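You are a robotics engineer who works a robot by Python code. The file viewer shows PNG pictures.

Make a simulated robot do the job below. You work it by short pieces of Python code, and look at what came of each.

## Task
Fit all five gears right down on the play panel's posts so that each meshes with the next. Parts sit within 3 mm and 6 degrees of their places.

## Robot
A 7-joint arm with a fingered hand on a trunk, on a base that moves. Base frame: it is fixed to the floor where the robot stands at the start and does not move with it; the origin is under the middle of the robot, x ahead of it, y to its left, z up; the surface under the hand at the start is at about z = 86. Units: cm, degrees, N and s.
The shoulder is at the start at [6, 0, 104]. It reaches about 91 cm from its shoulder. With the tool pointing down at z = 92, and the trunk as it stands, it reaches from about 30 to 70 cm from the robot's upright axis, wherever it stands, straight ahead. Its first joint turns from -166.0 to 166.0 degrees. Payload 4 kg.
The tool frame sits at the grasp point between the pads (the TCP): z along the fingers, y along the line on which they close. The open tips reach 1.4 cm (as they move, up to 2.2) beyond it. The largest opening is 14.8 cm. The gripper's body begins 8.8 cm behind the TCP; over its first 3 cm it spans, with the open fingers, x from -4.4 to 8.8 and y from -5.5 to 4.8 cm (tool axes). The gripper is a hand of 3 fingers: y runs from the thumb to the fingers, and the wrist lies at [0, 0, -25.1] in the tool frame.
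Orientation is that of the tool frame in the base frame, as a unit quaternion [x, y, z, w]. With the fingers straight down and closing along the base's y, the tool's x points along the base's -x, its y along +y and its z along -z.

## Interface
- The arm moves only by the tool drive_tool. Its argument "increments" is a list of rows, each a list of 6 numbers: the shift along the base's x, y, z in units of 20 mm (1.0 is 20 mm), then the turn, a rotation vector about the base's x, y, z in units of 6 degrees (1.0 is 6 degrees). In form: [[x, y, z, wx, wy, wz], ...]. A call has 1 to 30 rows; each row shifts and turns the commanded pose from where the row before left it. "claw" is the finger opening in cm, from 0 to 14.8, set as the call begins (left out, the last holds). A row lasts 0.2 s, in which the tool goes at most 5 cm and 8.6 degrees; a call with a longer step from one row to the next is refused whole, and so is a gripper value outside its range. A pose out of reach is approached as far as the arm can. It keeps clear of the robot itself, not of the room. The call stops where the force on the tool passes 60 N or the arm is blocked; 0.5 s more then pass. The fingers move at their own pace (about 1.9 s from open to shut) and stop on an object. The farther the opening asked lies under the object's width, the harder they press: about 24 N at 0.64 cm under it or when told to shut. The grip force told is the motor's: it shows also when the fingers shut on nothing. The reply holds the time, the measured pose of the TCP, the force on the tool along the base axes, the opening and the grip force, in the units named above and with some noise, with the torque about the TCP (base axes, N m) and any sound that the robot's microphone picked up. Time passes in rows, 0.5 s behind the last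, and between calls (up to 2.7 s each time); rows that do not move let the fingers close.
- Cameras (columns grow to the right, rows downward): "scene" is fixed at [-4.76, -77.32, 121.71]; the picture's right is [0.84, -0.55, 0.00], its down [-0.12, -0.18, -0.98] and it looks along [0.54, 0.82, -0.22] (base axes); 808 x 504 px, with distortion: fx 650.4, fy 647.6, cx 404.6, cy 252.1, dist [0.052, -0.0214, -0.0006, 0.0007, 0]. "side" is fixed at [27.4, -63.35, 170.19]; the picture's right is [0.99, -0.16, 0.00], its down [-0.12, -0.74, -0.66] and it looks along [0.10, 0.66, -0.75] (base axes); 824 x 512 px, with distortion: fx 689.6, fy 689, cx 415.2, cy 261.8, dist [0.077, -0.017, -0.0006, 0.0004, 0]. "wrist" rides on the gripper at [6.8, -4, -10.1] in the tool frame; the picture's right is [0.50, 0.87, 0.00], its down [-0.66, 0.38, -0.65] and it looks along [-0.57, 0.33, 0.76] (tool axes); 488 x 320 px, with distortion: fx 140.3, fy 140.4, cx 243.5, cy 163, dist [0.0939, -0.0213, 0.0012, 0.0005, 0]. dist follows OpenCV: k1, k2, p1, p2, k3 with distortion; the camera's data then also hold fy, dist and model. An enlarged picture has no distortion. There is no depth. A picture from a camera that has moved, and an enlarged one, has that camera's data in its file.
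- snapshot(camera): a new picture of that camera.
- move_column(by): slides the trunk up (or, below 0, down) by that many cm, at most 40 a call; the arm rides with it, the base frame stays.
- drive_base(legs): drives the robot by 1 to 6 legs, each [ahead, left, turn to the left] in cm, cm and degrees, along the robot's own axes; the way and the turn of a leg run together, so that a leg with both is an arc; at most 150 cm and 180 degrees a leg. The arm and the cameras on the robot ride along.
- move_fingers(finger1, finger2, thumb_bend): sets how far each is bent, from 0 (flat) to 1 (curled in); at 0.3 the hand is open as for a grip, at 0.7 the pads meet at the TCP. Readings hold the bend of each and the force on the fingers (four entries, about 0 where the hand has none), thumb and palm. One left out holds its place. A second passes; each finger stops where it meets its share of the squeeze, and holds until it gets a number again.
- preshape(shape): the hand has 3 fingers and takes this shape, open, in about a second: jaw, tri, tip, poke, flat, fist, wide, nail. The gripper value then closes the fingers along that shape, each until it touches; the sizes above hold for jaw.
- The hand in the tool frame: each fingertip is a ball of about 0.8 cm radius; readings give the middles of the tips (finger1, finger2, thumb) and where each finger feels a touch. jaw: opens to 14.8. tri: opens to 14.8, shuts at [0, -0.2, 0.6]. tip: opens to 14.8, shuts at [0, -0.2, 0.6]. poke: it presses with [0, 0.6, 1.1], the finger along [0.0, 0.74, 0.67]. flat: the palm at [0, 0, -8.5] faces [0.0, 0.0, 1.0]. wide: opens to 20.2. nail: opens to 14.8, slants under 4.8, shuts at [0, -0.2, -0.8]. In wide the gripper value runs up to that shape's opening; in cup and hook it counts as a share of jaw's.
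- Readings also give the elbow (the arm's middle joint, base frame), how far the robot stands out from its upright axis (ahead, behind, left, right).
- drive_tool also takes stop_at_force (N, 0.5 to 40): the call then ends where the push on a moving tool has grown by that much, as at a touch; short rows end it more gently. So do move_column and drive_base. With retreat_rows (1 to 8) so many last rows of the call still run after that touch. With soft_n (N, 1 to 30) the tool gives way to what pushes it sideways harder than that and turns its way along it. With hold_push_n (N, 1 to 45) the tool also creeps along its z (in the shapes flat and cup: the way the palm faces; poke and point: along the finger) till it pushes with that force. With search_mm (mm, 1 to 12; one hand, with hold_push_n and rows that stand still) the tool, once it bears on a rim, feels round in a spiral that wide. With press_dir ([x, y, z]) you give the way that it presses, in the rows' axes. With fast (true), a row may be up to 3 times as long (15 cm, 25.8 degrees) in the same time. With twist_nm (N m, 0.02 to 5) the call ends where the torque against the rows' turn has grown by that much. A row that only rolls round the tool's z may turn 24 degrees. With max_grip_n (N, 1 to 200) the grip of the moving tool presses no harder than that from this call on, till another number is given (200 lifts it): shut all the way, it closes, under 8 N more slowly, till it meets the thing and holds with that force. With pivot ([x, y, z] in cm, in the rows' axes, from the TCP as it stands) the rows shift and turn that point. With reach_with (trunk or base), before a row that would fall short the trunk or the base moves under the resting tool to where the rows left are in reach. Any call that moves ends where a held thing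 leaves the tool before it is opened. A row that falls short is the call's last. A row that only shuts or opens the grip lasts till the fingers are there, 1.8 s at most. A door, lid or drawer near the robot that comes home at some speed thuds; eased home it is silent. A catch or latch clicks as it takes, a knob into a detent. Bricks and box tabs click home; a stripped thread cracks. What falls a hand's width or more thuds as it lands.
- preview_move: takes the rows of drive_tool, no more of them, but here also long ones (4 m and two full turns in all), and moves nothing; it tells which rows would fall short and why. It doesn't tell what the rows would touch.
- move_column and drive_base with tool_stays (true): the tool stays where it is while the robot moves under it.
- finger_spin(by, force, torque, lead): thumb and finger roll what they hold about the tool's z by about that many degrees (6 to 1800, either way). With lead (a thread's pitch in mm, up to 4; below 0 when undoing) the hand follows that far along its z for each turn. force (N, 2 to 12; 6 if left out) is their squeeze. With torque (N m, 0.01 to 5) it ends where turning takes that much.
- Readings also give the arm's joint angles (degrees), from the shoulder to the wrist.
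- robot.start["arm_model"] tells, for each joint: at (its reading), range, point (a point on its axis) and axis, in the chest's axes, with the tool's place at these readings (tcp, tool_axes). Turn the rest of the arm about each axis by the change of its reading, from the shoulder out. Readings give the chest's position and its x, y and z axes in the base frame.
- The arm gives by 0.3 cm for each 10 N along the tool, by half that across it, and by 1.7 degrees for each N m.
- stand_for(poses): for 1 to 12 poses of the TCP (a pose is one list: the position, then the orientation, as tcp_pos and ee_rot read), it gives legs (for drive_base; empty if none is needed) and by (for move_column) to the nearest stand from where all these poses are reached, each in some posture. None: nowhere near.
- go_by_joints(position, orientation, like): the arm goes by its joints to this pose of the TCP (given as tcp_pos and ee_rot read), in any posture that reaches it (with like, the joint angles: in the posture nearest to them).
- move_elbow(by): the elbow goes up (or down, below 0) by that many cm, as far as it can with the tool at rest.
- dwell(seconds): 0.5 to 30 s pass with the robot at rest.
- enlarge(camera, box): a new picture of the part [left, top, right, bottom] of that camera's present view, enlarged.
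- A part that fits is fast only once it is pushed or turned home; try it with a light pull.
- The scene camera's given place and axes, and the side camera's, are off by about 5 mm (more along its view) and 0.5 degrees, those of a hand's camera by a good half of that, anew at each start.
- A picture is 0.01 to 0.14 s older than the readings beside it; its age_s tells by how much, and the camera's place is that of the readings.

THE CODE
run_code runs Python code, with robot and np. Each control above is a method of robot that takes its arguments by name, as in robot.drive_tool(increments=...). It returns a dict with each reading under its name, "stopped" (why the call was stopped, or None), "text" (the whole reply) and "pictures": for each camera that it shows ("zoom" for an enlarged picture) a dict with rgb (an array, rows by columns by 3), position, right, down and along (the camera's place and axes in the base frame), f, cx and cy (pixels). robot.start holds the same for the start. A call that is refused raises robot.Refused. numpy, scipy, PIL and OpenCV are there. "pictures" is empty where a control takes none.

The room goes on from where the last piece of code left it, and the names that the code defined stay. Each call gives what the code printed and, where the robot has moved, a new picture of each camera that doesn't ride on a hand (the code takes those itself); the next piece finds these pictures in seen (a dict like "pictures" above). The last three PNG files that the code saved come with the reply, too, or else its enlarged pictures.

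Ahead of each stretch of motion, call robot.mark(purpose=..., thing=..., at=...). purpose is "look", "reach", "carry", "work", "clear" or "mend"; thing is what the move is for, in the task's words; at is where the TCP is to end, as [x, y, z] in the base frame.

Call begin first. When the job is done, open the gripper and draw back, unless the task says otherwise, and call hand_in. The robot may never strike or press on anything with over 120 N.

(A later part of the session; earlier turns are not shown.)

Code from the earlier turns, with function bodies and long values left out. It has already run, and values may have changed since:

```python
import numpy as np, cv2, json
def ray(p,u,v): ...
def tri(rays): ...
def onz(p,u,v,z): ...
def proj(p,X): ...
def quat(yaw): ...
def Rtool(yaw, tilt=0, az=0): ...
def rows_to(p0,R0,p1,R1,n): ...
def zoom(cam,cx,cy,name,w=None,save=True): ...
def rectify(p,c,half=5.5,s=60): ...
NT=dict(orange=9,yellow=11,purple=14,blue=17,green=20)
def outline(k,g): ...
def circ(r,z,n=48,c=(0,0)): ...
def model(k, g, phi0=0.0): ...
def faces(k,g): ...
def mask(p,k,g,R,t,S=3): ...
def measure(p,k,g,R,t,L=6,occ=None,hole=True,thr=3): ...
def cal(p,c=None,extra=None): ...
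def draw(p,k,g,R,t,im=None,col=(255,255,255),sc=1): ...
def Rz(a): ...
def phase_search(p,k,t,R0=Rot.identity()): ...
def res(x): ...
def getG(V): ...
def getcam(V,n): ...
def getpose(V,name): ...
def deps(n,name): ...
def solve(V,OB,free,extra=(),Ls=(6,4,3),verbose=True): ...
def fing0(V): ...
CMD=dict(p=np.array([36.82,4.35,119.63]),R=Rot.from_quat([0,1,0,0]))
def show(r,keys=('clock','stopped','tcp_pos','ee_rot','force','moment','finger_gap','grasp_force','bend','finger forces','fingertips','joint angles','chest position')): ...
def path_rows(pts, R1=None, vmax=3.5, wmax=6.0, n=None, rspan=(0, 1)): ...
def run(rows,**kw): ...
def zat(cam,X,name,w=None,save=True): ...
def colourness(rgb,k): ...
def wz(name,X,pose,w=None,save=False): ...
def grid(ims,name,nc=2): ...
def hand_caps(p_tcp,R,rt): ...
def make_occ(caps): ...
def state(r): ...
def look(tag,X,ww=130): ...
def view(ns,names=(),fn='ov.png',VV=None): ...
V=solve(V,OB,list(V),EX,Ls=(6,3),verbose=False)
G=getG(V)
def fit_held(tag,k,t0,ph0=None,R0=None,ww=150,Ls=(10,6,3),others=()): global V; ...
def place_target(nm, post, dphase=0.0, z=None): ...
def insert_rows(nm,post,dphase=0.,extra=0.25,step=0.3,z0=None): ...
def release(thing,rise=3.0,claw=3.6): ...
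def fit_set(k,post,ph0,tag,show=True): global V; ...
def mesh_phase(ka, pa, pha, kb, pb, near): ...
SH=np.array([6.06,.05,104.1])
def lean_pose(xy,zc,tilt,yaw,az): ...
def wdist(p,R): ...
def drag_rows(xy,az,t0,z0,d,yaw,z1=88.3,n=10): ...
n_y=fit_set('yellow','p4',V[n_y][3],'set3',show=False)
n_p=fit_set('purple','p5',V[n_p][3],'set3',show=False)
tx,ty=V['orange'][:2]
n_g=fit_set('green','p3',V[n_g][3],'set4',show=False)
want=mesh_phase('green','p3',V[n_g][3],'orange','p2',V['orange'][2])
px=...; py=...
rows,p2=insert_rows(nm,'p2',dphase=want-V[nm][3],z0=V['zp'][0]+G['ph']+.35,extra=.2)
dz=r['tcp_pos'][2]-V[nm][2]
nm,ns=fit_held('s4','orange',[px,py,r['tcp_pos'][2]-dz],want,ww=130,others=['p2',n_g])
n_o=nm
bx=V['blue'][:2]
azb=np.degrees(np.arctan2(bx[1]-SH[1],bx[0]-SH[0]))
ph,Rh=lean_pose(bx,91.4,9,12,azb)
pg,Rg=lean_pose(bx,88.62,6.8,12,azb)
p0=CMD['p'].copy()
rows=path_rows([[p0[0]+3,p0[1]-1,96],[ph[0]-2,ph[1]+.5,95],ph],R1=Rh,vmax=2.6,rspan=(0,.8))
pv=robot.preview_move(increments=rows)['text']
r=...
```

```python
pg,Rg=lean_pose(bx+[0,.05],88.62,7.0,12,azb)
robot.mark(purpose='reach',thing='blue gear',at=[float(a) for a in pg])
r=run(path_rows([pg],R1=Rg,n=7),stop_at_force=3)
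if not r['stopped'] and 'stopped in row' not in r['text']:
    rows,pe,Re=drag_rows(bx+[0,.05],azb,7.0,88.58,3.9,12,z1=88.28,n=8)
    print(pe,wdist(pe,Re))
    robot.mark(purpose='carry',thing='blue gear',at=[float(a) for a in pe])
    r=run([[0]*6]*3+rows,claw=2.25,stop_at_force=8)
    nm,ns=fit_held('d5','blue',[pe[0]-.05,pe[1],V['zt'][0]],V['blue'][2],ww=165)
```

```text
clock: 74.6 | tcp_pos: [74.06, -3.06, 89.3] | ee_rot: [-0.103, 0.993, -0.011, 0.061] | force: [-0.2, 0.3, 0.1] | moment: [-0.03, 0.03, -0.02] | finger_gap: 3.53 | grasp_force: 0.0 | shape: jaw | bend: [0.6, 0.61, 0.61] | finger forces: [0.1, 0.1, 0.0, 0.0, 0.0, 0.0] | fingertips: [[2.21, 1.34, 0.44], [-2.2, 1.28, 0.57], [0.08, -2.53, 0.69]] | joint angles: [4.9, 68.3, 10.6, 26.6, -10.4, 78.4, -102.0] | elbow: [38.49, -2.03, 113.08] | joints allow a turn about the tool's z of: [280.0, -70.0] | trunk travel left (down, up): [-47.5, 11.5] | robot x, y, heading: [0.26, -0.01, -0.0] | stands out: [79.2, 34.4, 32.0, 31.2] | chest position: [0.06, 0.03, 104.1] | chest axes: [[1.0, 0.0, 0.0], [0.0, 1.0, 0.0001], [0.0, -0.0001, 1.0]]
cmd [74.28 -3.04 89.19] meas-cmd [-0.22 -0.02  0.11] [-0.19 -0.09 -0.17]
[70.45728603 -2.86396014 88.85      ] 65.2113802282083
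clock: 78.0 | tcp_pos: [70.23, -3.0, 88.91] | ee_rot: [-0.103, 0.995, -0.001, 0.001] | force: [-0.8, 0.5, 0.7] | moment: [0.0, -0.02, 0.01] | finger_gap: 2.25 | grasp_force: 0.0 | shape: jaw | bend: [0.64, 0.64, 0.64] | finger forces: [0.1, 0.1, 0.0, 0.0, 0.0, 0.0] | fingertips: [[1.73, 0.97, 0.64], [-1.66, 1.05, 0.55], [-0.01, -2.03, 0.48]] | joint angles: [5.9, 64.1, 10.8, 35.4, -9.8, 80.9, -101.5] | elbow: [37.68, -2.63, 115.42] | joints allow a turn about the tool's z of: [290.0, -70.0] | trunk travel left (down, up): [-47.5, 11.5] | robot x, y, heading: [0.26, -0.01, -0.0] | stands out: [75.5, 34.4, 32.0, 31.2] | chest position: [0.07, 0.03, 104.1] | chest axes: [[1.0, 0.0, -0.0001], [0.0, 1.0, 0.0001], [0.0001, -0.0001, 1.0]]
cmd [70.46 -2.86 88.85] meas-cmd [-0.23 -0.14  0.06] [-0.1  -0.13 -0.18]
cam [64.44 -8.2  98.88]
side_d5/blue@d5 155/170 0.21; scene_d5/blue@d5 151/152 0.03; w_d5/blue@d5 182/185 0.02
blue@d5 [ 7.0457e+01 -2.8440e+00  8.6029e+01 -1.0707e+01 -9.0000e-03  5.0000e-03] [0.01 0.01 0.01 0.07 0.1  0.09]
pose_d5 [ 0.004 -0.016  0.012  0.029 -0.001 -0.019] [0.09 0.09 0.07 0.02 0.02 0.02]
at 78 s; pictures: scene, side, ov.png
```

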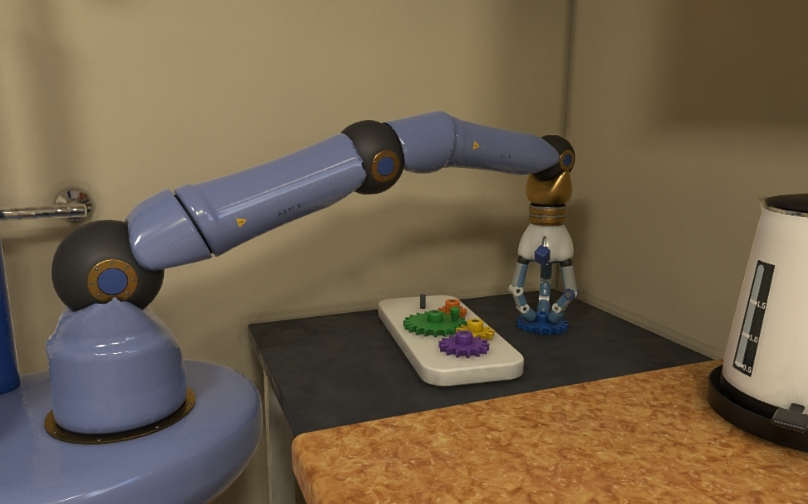

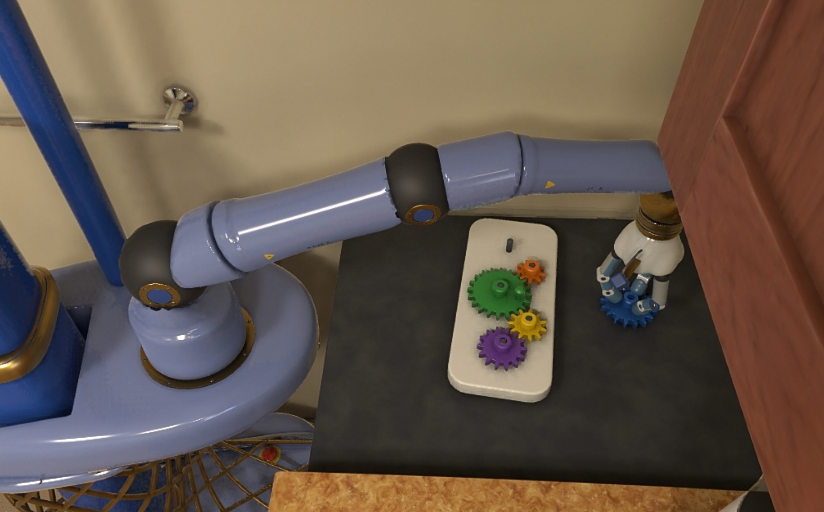

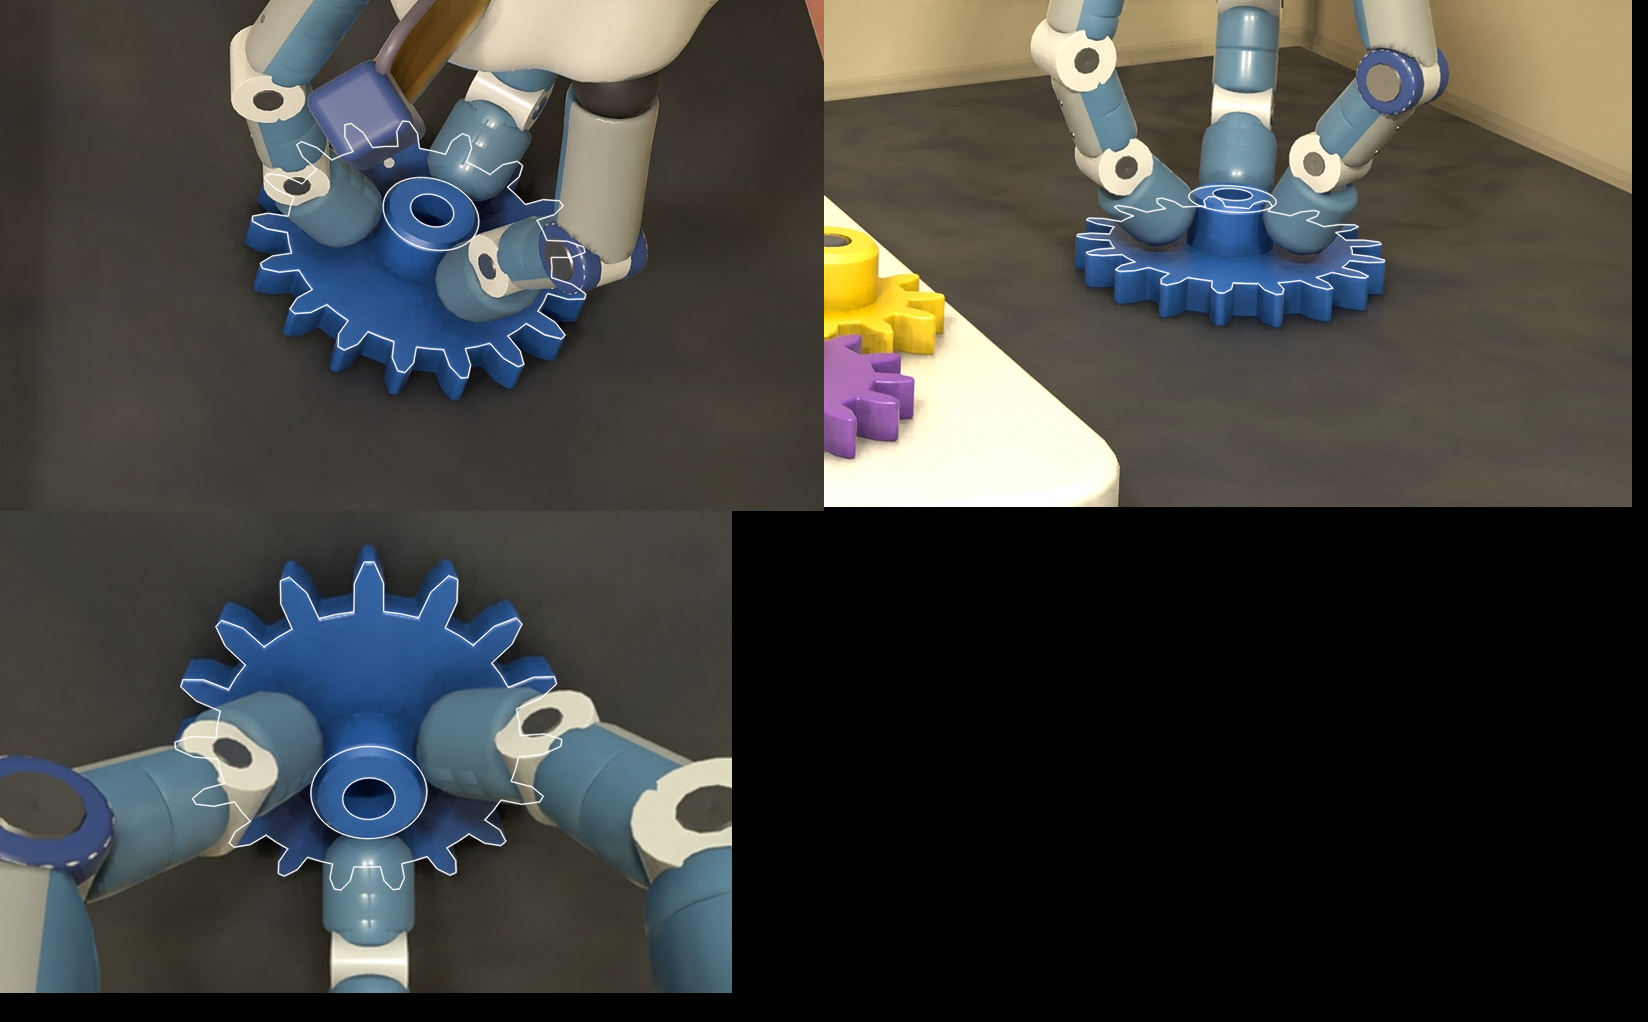

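```python
ph_b=V[nm][3]
n_o=fit_set('orange','p2',V[n_o][3],'set5',show=False)
want=mesh_phase('orange','p2',V[n_o][3],'blue','p1',ph_b-17);print('want',want,want-ph_b)
p0=CMD['p'].copy();px,py=V['p1']
robot.mark(purpose='carry',thing='blue gear',at=[float(px),float(py),91.5])
r=run([[0]*6]*4,claw=0,max_grip_n=14)
ff=np.array(r['finger forces'])[[0,1,4]]
if ff.min()>4:
    rows=path_rows([[p0[0]-.6,p0[1],95.5],[p0[0]-3.5,p0[1]+2,98],[px,py,98.5],[px,py,94.5]],R1=Rz(want-ph_b)*CMD['R'],vmax=2.6)+[[0]*6]*2
    pv=robot.preview_move(increments=rows)['text'];print(pv)
    if pv.startswith('every'):
        r=run(rows)
        nm,ns=fit_held('c5','blue',[px,py,94.5-2.72],want,ww=165,others=['p1',n_o])
        print('off post',V[nm][:2]-V['p1'],'above top',V[nm][2]-V['zp'][0]-G['ph'],'phase err',V[nm][3]-want)
```

```text
orange@set5 off [-0.004 -0.049  0.033] phase 12.27 tilt [0.01 0.01]
want -29.682446467634847 -18.975723672910952
clock: 79.0 | tcp_pos: [70.25, -2.98, 88.92] | ee_rot: [-0.103, 0.995, -0.001, 0.0] | force: [-0.2, 0.2, 0.5] | mean force: [0.04, 0.05, 0.55] | moment: [0.0, -0.02, 0.01] | finger_gap: 1.91 | grasp_force: 14.3 | shape: jaw | bend: [0.65, 0.66, 0.65] | finger forces: [12.9, 12.2, 0.0, 0.0, 13.2, 0.1] | fingertips: [[1.34, 0.98, 0.61], [-1.37, 0.87, 0.52], [0.02, -1.66, 0.66]] | touch: [[1.06, 0.47, 0.58], [-1.01, 0.58, 0.48], [0.05, -1.21, 0.65]] | joint angles: [5.9, 64.2, 10.8, 35.2, -9.8, 81.0, -101.5] | elbow: [38.05, -2.39, 115.33] | joints allow a turn about the tool's z of: [290.0, -70.0] | trunk travel left (down, up): [-47.5, 11.5] | robot x, y, heading: [0.26, -0.01, -0.0] | stands out: [75.5, 34.4, 32.0, 31.2] | chest position: [0.08, 0.04, 104.1] | chest axes: [[1.0, 0.0, -0.0002], [0.0, 1.0, 0.0], [0.0002, 0.0, 1.0]]
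cmd [70.46 -2.86 88.85] meas-cmd [-0.21 -0.12  0.07] [-0.11 -0.01 -0.18]
every row is in reach
fingertips at the last pose, as now bent (base frame): [[53.2, 10.1, 94.0], [55.9, 9.6, 94.1], [54.2, 7.3, 94.0]]
clock: 82.7 | tcp_pos: [54.42, 8.97, 94.54] | ee_rot: [0.061, 0.998, -0.001, 0.0] | force: [-0.5, -0.4, -0.5] | mean force: [0.17, -0.2, -0.38] | moment: [0.01, 0.02, -0.01] | finger_gap: 1.95 | grasp_force: 13.5 | shape: jaw | bend: [0.66, 0.66, 0.65] | finger forces: [13.8, 11.4, 0.0, 0.0, 14.4, 0.0] | fingertips: [[1.48, 0.83, 0.48], [-1.46, 0.84, 0.51], [0.02, -1.66, 0.66]] | touch: [[1.1, 0.55, 0.49], [-1.01, 0.6, 0.5], [0.11, -1.17, 0.6]] | joint angles: [-3.0, 28.6, 10.5, 90.4, -5.8, 61.6, -68.0] | elbow: [25.27, 1.64, 131.54] | joints allow a turn about the tool's z of: [290.0, -140.0] | trunk travel left (down, up): [-47.5, 11.5] | robot x, y, heading: [0.26, -0.01, -0.0] | stands out: [60.3, 34.4, 32.0, 31.2] | chest position: [0.07, 0.05, 104.1] | chest axes: [[1.0, 0.0, -0.0001], [0.0, 1.0, -0.0001], [0.0001, 0.0001, 1.0]]
cmd [54.54  9.09 94.5 ] meas-cmd [-0.12 -0.12  0.04] [-0.11  0.01 -0.02]
cam [ 47.12   5.96 104.64]
side_c5/blue@c5 168/168 0.25; scene_c5/blue@c5 123/123 0.22; w_c5/blue@c5 184/188 0.23
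blue@c5 [ 54.512   9.149  91.835 -28.372   1.034  -0.222] [0.01 0.01 0.01 0.07 0.08 0.08]
pose_c5 [ 0.032 -0.031  0.019  0.044  0.059 -0.031] [0.09 0.09 0.08 0.02 0.02 0.02]
off post [-0.02851909  0.05877482] above top 0.6538545848694879 phase err 1.3105477986652332
at 83 s; pictures: scene, side, ov.png
```

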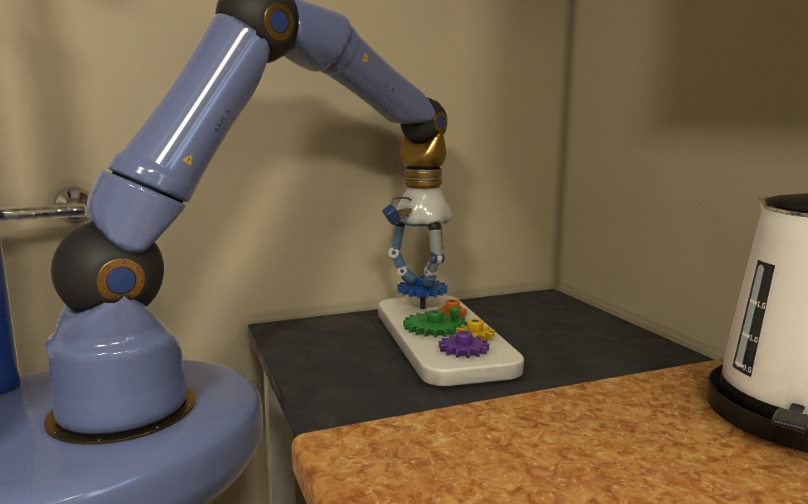

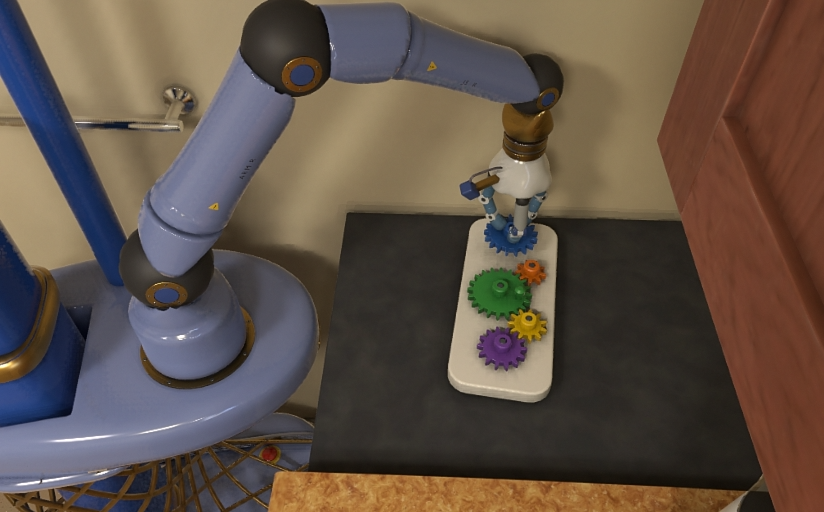

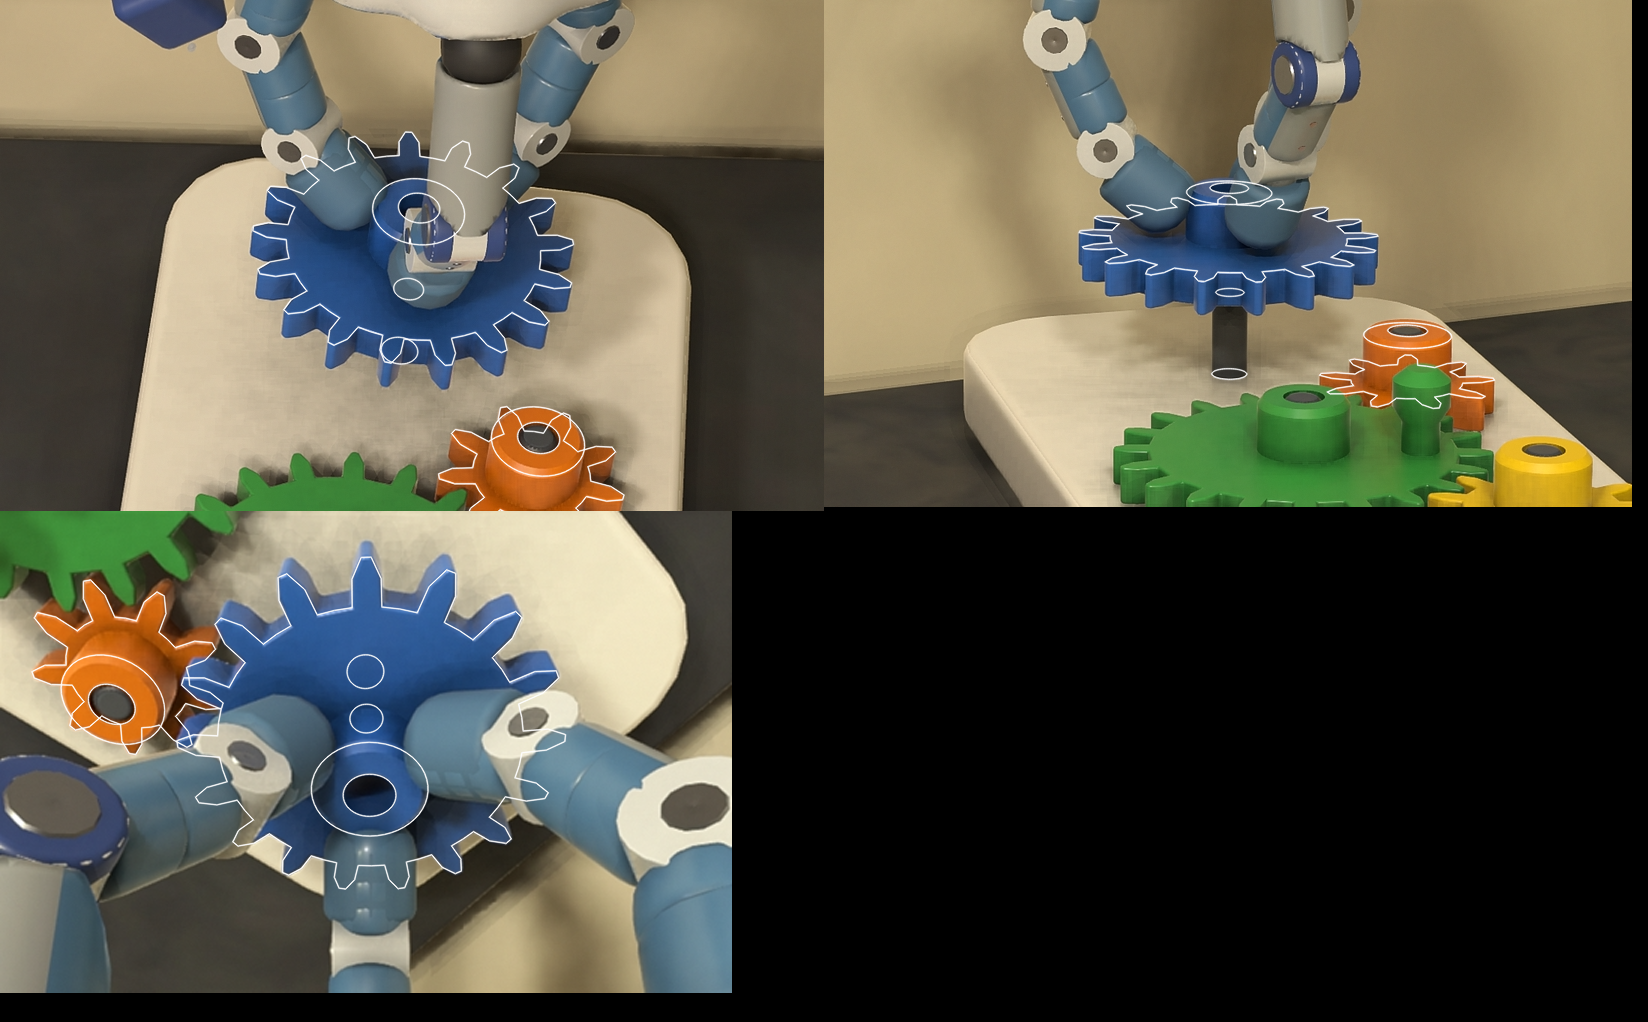

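```python
rows,p2=insert_rows(nm,'p1',dphase=want-V[nm][3],z0=V['zp'][0]+G['ph']+.35,extra=.2)
dz=r['tcp_pos'][2]-V[nm][2]
robot.mark(purpose='carry',thing='blue gear',at=[float(a) for a in p2])
r=run(rows,stop_at_force=6)
nm,ns=fit_held('s5','blue',[px,py,r['tcp_pos'][2]-dz],want,ww=165,others=['p1',n_o])
print('off post',V[nm][:2]-V['p1'],'above panel',V[nm][2]-V['zp'][0])
```

```text
clock: 85.4 | tcp_pos: [54.47, 8.97, 91.47] | ee_rot: [0.069, 0.998, -0.011, 0.0] | force: [-0.6, 0.7, 2.8] | moment: [0.0, 0.02, -0.02] | finger_gap: 1.96 | grasp_force: 14.4 | shape: jaw | bend: [0.66, 0.66, 0.65] | finger forces: [14.2, 11.4, 0.1, 0.1, 15.1, 0.1] | fingertips: [[1.48, 0.83, 0.48], [-1.43, 0.8, 0.55], [0.02, -1.66, 0.66]] | touch: [[1.12, 0.49, 0.51], [-0.99, 0.57, 0.51], [0.13, -1.21, 0.54]] | joint angles: [-4.1, 31.0, 9.6, 92.2, -7.3, 57.8, -65.7] | elbow: [26.27, 2.05, 131.07] | joints allow a turn about the tool's z of: [290.0, -140.0] | trunk travel left (down, up): [-47.5, 11.5] | robot x, y, heading: [0.26, -0.01, -0.0] | stands out: [60.3, 34.4, 32.0, 31.2] | chest position: [0.05, 0.04, 104.11] | chest axes: [[1.0, 0.0, 0.0001], [0.0, 1.0, 0.0], [-0.0001, 0.0, 1.0]]
cmd [54.58  9.08 91.26] meas-cmd [-0.11 -0.11  0.21] [-0.23 -0.15  0.38]
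cam [ 47.11   6.41 101.64]
side_s5/blue@s5 147/159 0.25; scene_s5/blue@s5 80/121 0.21; w_s5/blue@s5 175/180 0.21
blue@s5 [ 5.4500e+01  9.1050e+00  8.8839e+01 -3.0127e+01 -1.1900e-01  3.3000e-02] [0.01 0.01 0.01 0.07 0.1  0.07]
pose_s5 [-0.01  -0.042  0.014  0.043 -0.024  0.029] [0.09 0.09 0.08 0.02 0.02 0.02]
off post [-0.04053496  0.01469395] above panel 0.042387552855217336
at 85 s; pictures: scene, side, ov.png
```

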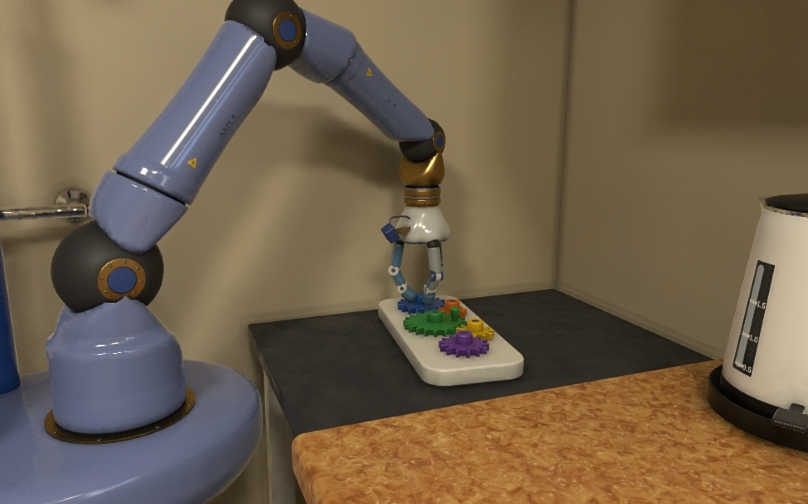

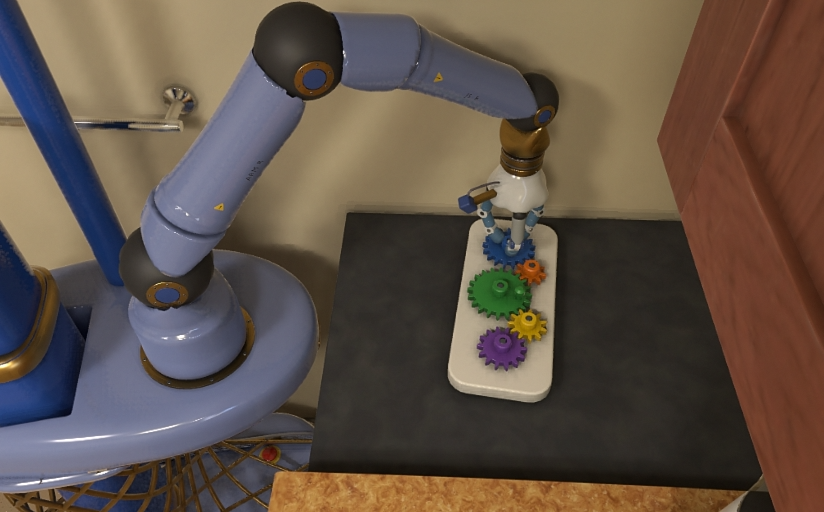

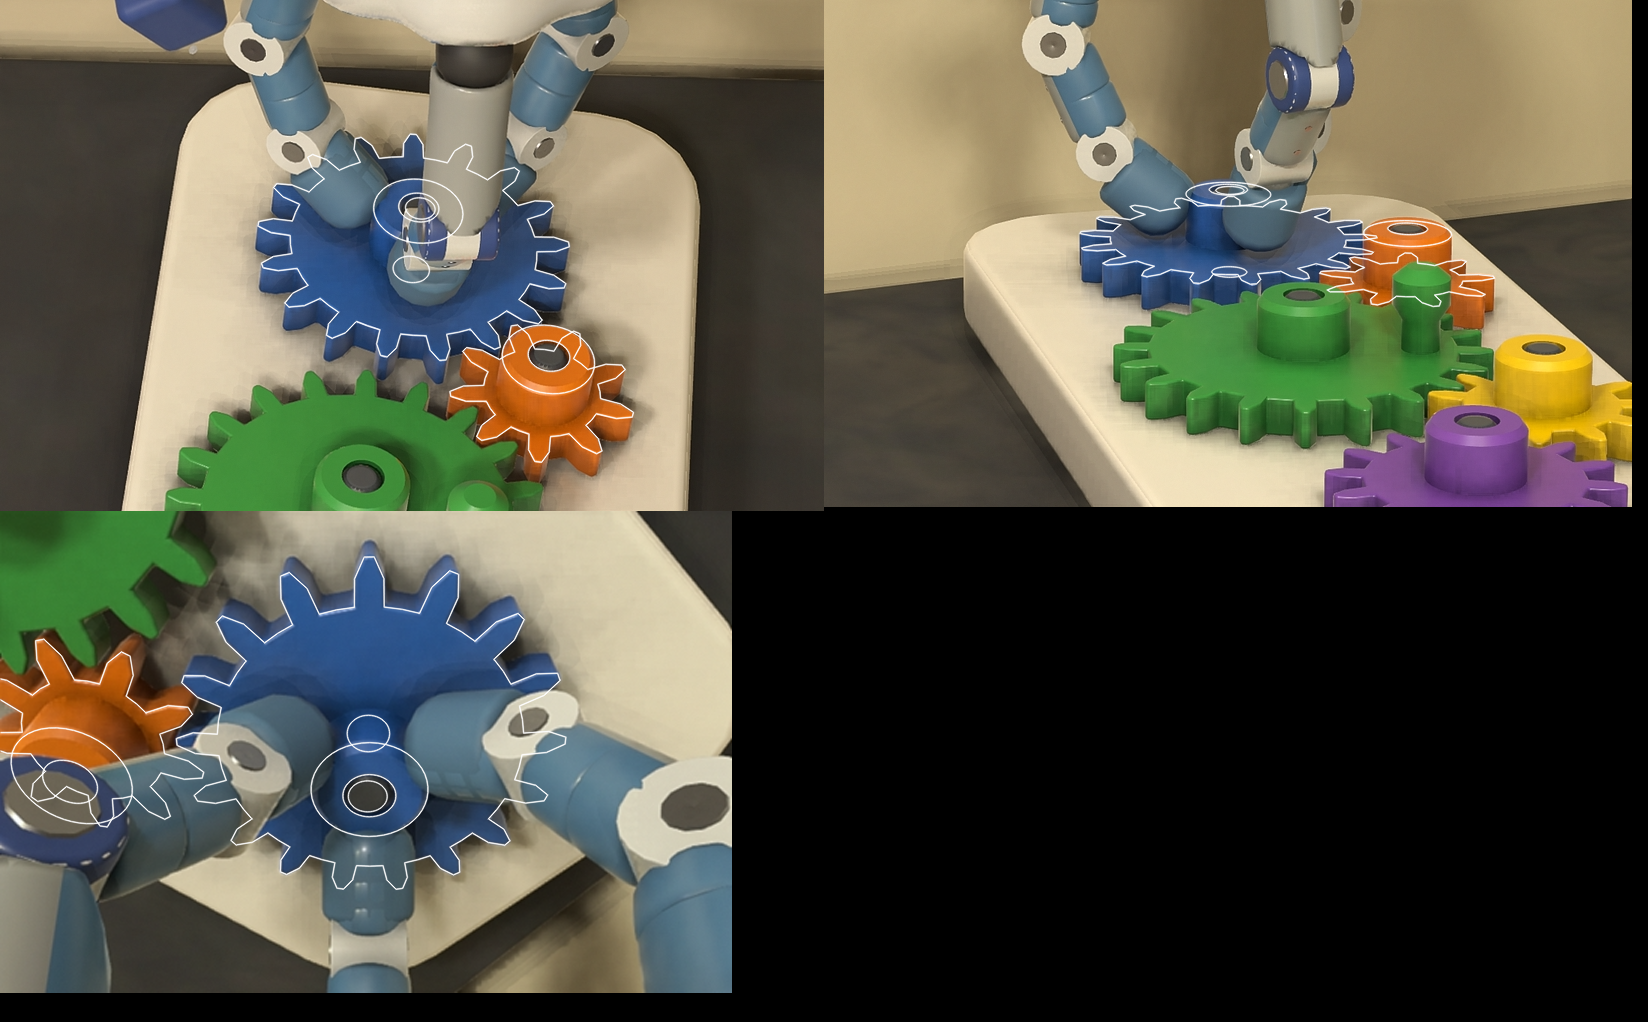

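```python
n_b=nm
r=release('blue gear',rise=3.3,claw=3.4)
p0=CMD['p'].copy();pe=np.array([44.,4.,107.])
robot.mark(purpose='clear',thing='play panel',at=[float(a) for a in pe])
r=run(path_rows([[p0[0],p0[1],102],pe],vmax=3.2),claw=9)
chain=[('blue','p1',n_b),('orange','p2',n_o),('green','p3',n_g),('yellow','p4',n_y),('purple','p5',n_p)]
fin=[(k,p,fit_set(k,p,V[n][3],'end',show=False)) for k,p,n in chain]
for (ka,pa,na),(kb,pb,nb) in zip(fin,fin[1:]):
    w=mesh_phase(ka,pa,V[na][3],kb,pb,V[nb][3]);d=np.linalg.norm(V[na][:2]-V[nb][:2])
    print(ka,kb,'phase off',round(V[nb][3]-w,2),'centre dist',round(d,2),'pitch sum',round(G['m']*(NT[ka]+NT[kb])/2,2),'tooth overlap',round(G['m']*(NT[ka]+NT[kb])/2+2*G['add']-d,2))
zat('side',[52.5,0,89.5],'side_end',w=260);zat('scene',[52.5,0,89.5],'scene_end',w=170)
wz('w_end',[52.5,0,89.5],'pose_end',w=230,save=True)
```

```text
clock: 87.9 | tcp_pos: [54.4, 8.95, 94.68] | ee_rot: [0.069, 0.998, -0.011, -0.001] | force: [-0.5, 1.0, 0.1] | moment: [0.0, 0.0, 0.02] | finger_gap: 3.42 | grasp_force: 0.1 | shape: jaw | bend: [0.61, 0.61, 0.61] | finger forces: [0.1, 0.0, 0.1, 0.0, 0.0, 0.0] | fingertips: [[2.18, 1.19, 0.51], [-2.01, 1.29, 0.61], [0.04, -2.54, 0.63]] | joint angles: [-3.8, 28.7, 10.1, 90.0, -6.7, 62.2, -66.1] | elbow: [25.46, 1.75, 131.91] | joints allow a turn about the tool's z of: [290.0, -140.0] | trunk travel left (down, up): [-47.5, 11.5] | robot x, y, heading: [0.26, -0.01, -0.0] | stands out: [60.9, 34.4, 32.0, 31.2] | chest position: [0.08, 0.05, 104.1] | chest axes: [[1.0, 0.0, -0.0002], [0.0, 1.0, -0.0001], [0.0002, 0.0001, 1.0]]
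cmd [54.58  9.08 94.56] meas-cmd [-0.18 -0.13  0.12] [-0.22 -0.04  0.38]
clock: 90.2 | tcp_pos: [43.91, 3.95, 107.07] | ee_rot: [0.069, 0.998, -0.011, 0.0] | force: [0.3, 0.1, 0.1] | moment: [0.02, 0.0, 0.02] | finger_gap: 8.96 | grasp_force: 0.1 | shape: jaw | bend: [0.46, 0.46, 0.46] | finger forces: [0.0, 0.0, 0.1, 0.0, 0.0, 0.1] | fingertips: [[4.59, 2.62, 0.67], [-4.51, 2.63, 0.63], [-0.05, -5.25, 0.65]] | joint angles: [2.3, 4.1, 9.6, 101.5, -1.9, 74.6, -74.2] | elbow: [11.88, 0.61, 137.23] | joints allow a turn about the tool's z of: [240.0, -100.0] | trunk travel left (down, up): [-47.5, 11.5] | robot x, y, heading: [0.26, -0.01, -0.0] | stands out: [51.6, 34.4, 32.0, 31.2] | chest position: [0.07, 0.05, 104.1] | chest axes: [[1.0, 0.0, 0.0], [0.0, 1.0, -0.0001], [0.0, 0.0001, 1.0]]
cmd [ 44.   4. 107.] meas-cmd [-0.09 -0.05  0.07] [-0.23 -0.15  0.38]
blue@end off [-0.038  0.011  0.04 ] phase -30.07 tilt [-0.07  0.06]
orange@end off [-0.004 -0.046  0.034] phase 12.3 tilt [ 0.11 -0.01]
green@end off [ 0.042 -0.     0.046] phase 1.42 tilt [-0.01  0.01]
yellow@end off [-0.008 -0.037  0.032] phase 0.45 tilt [-0.09  0.02]
purple@end off [0.041 0.023 0.042] phase 10.92 tilt [-0.1   0.06]
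blue orange phase off -0.69 centre dist 5.99 pitch sum 5.82 tooth overlap 0.58
orange green phase off 0.2 centre dist 6.54 pitch sum 6.5 tooth overlap 0.71
green yellow phase off -0.23 centre dist 7.07 pitch sum 6.94 tooth overlap 0.63
yellow purple phase off -0.64 centre dist 5.62 pitch sum 5.6 tooth overlap 0.73
at 90 s; pictures: scene, side, z_side_end.png, z_scene_end.png, z_w_end.png
```

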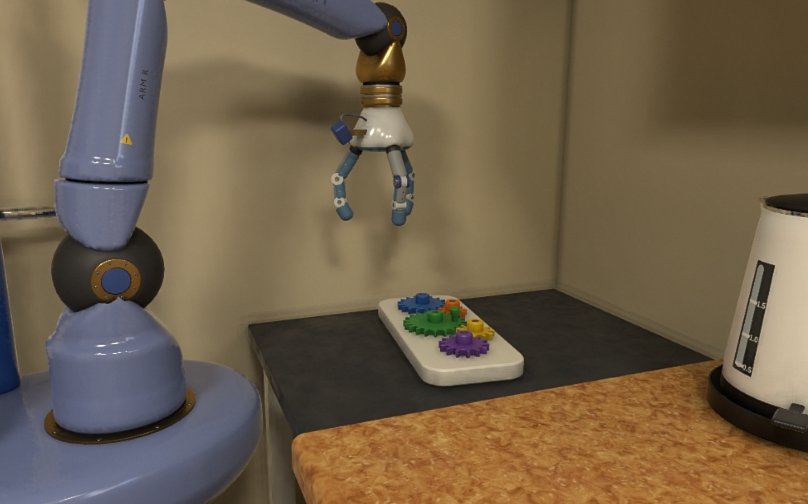

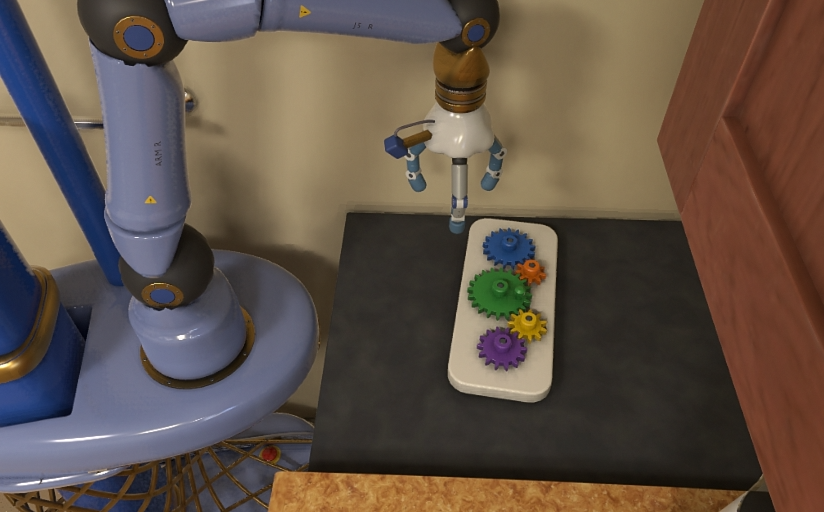

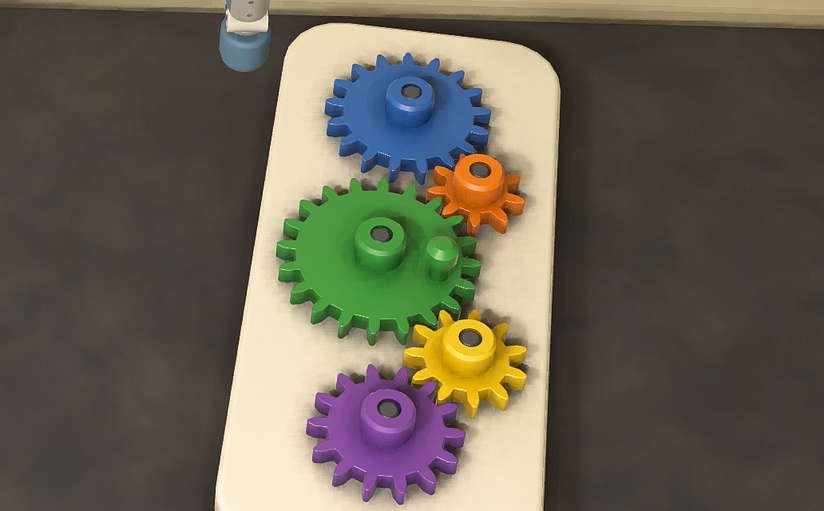

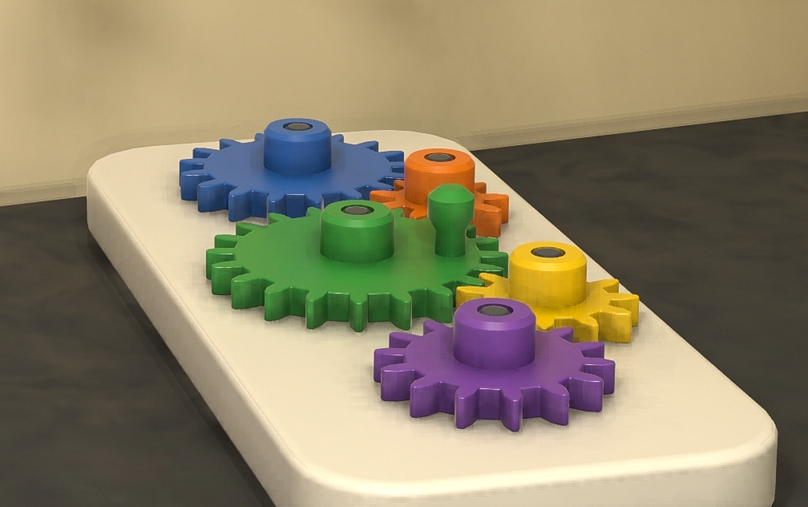

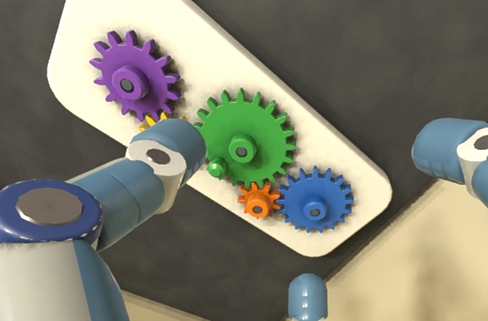

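Request:
hand_in()

```text
Handed in.
```

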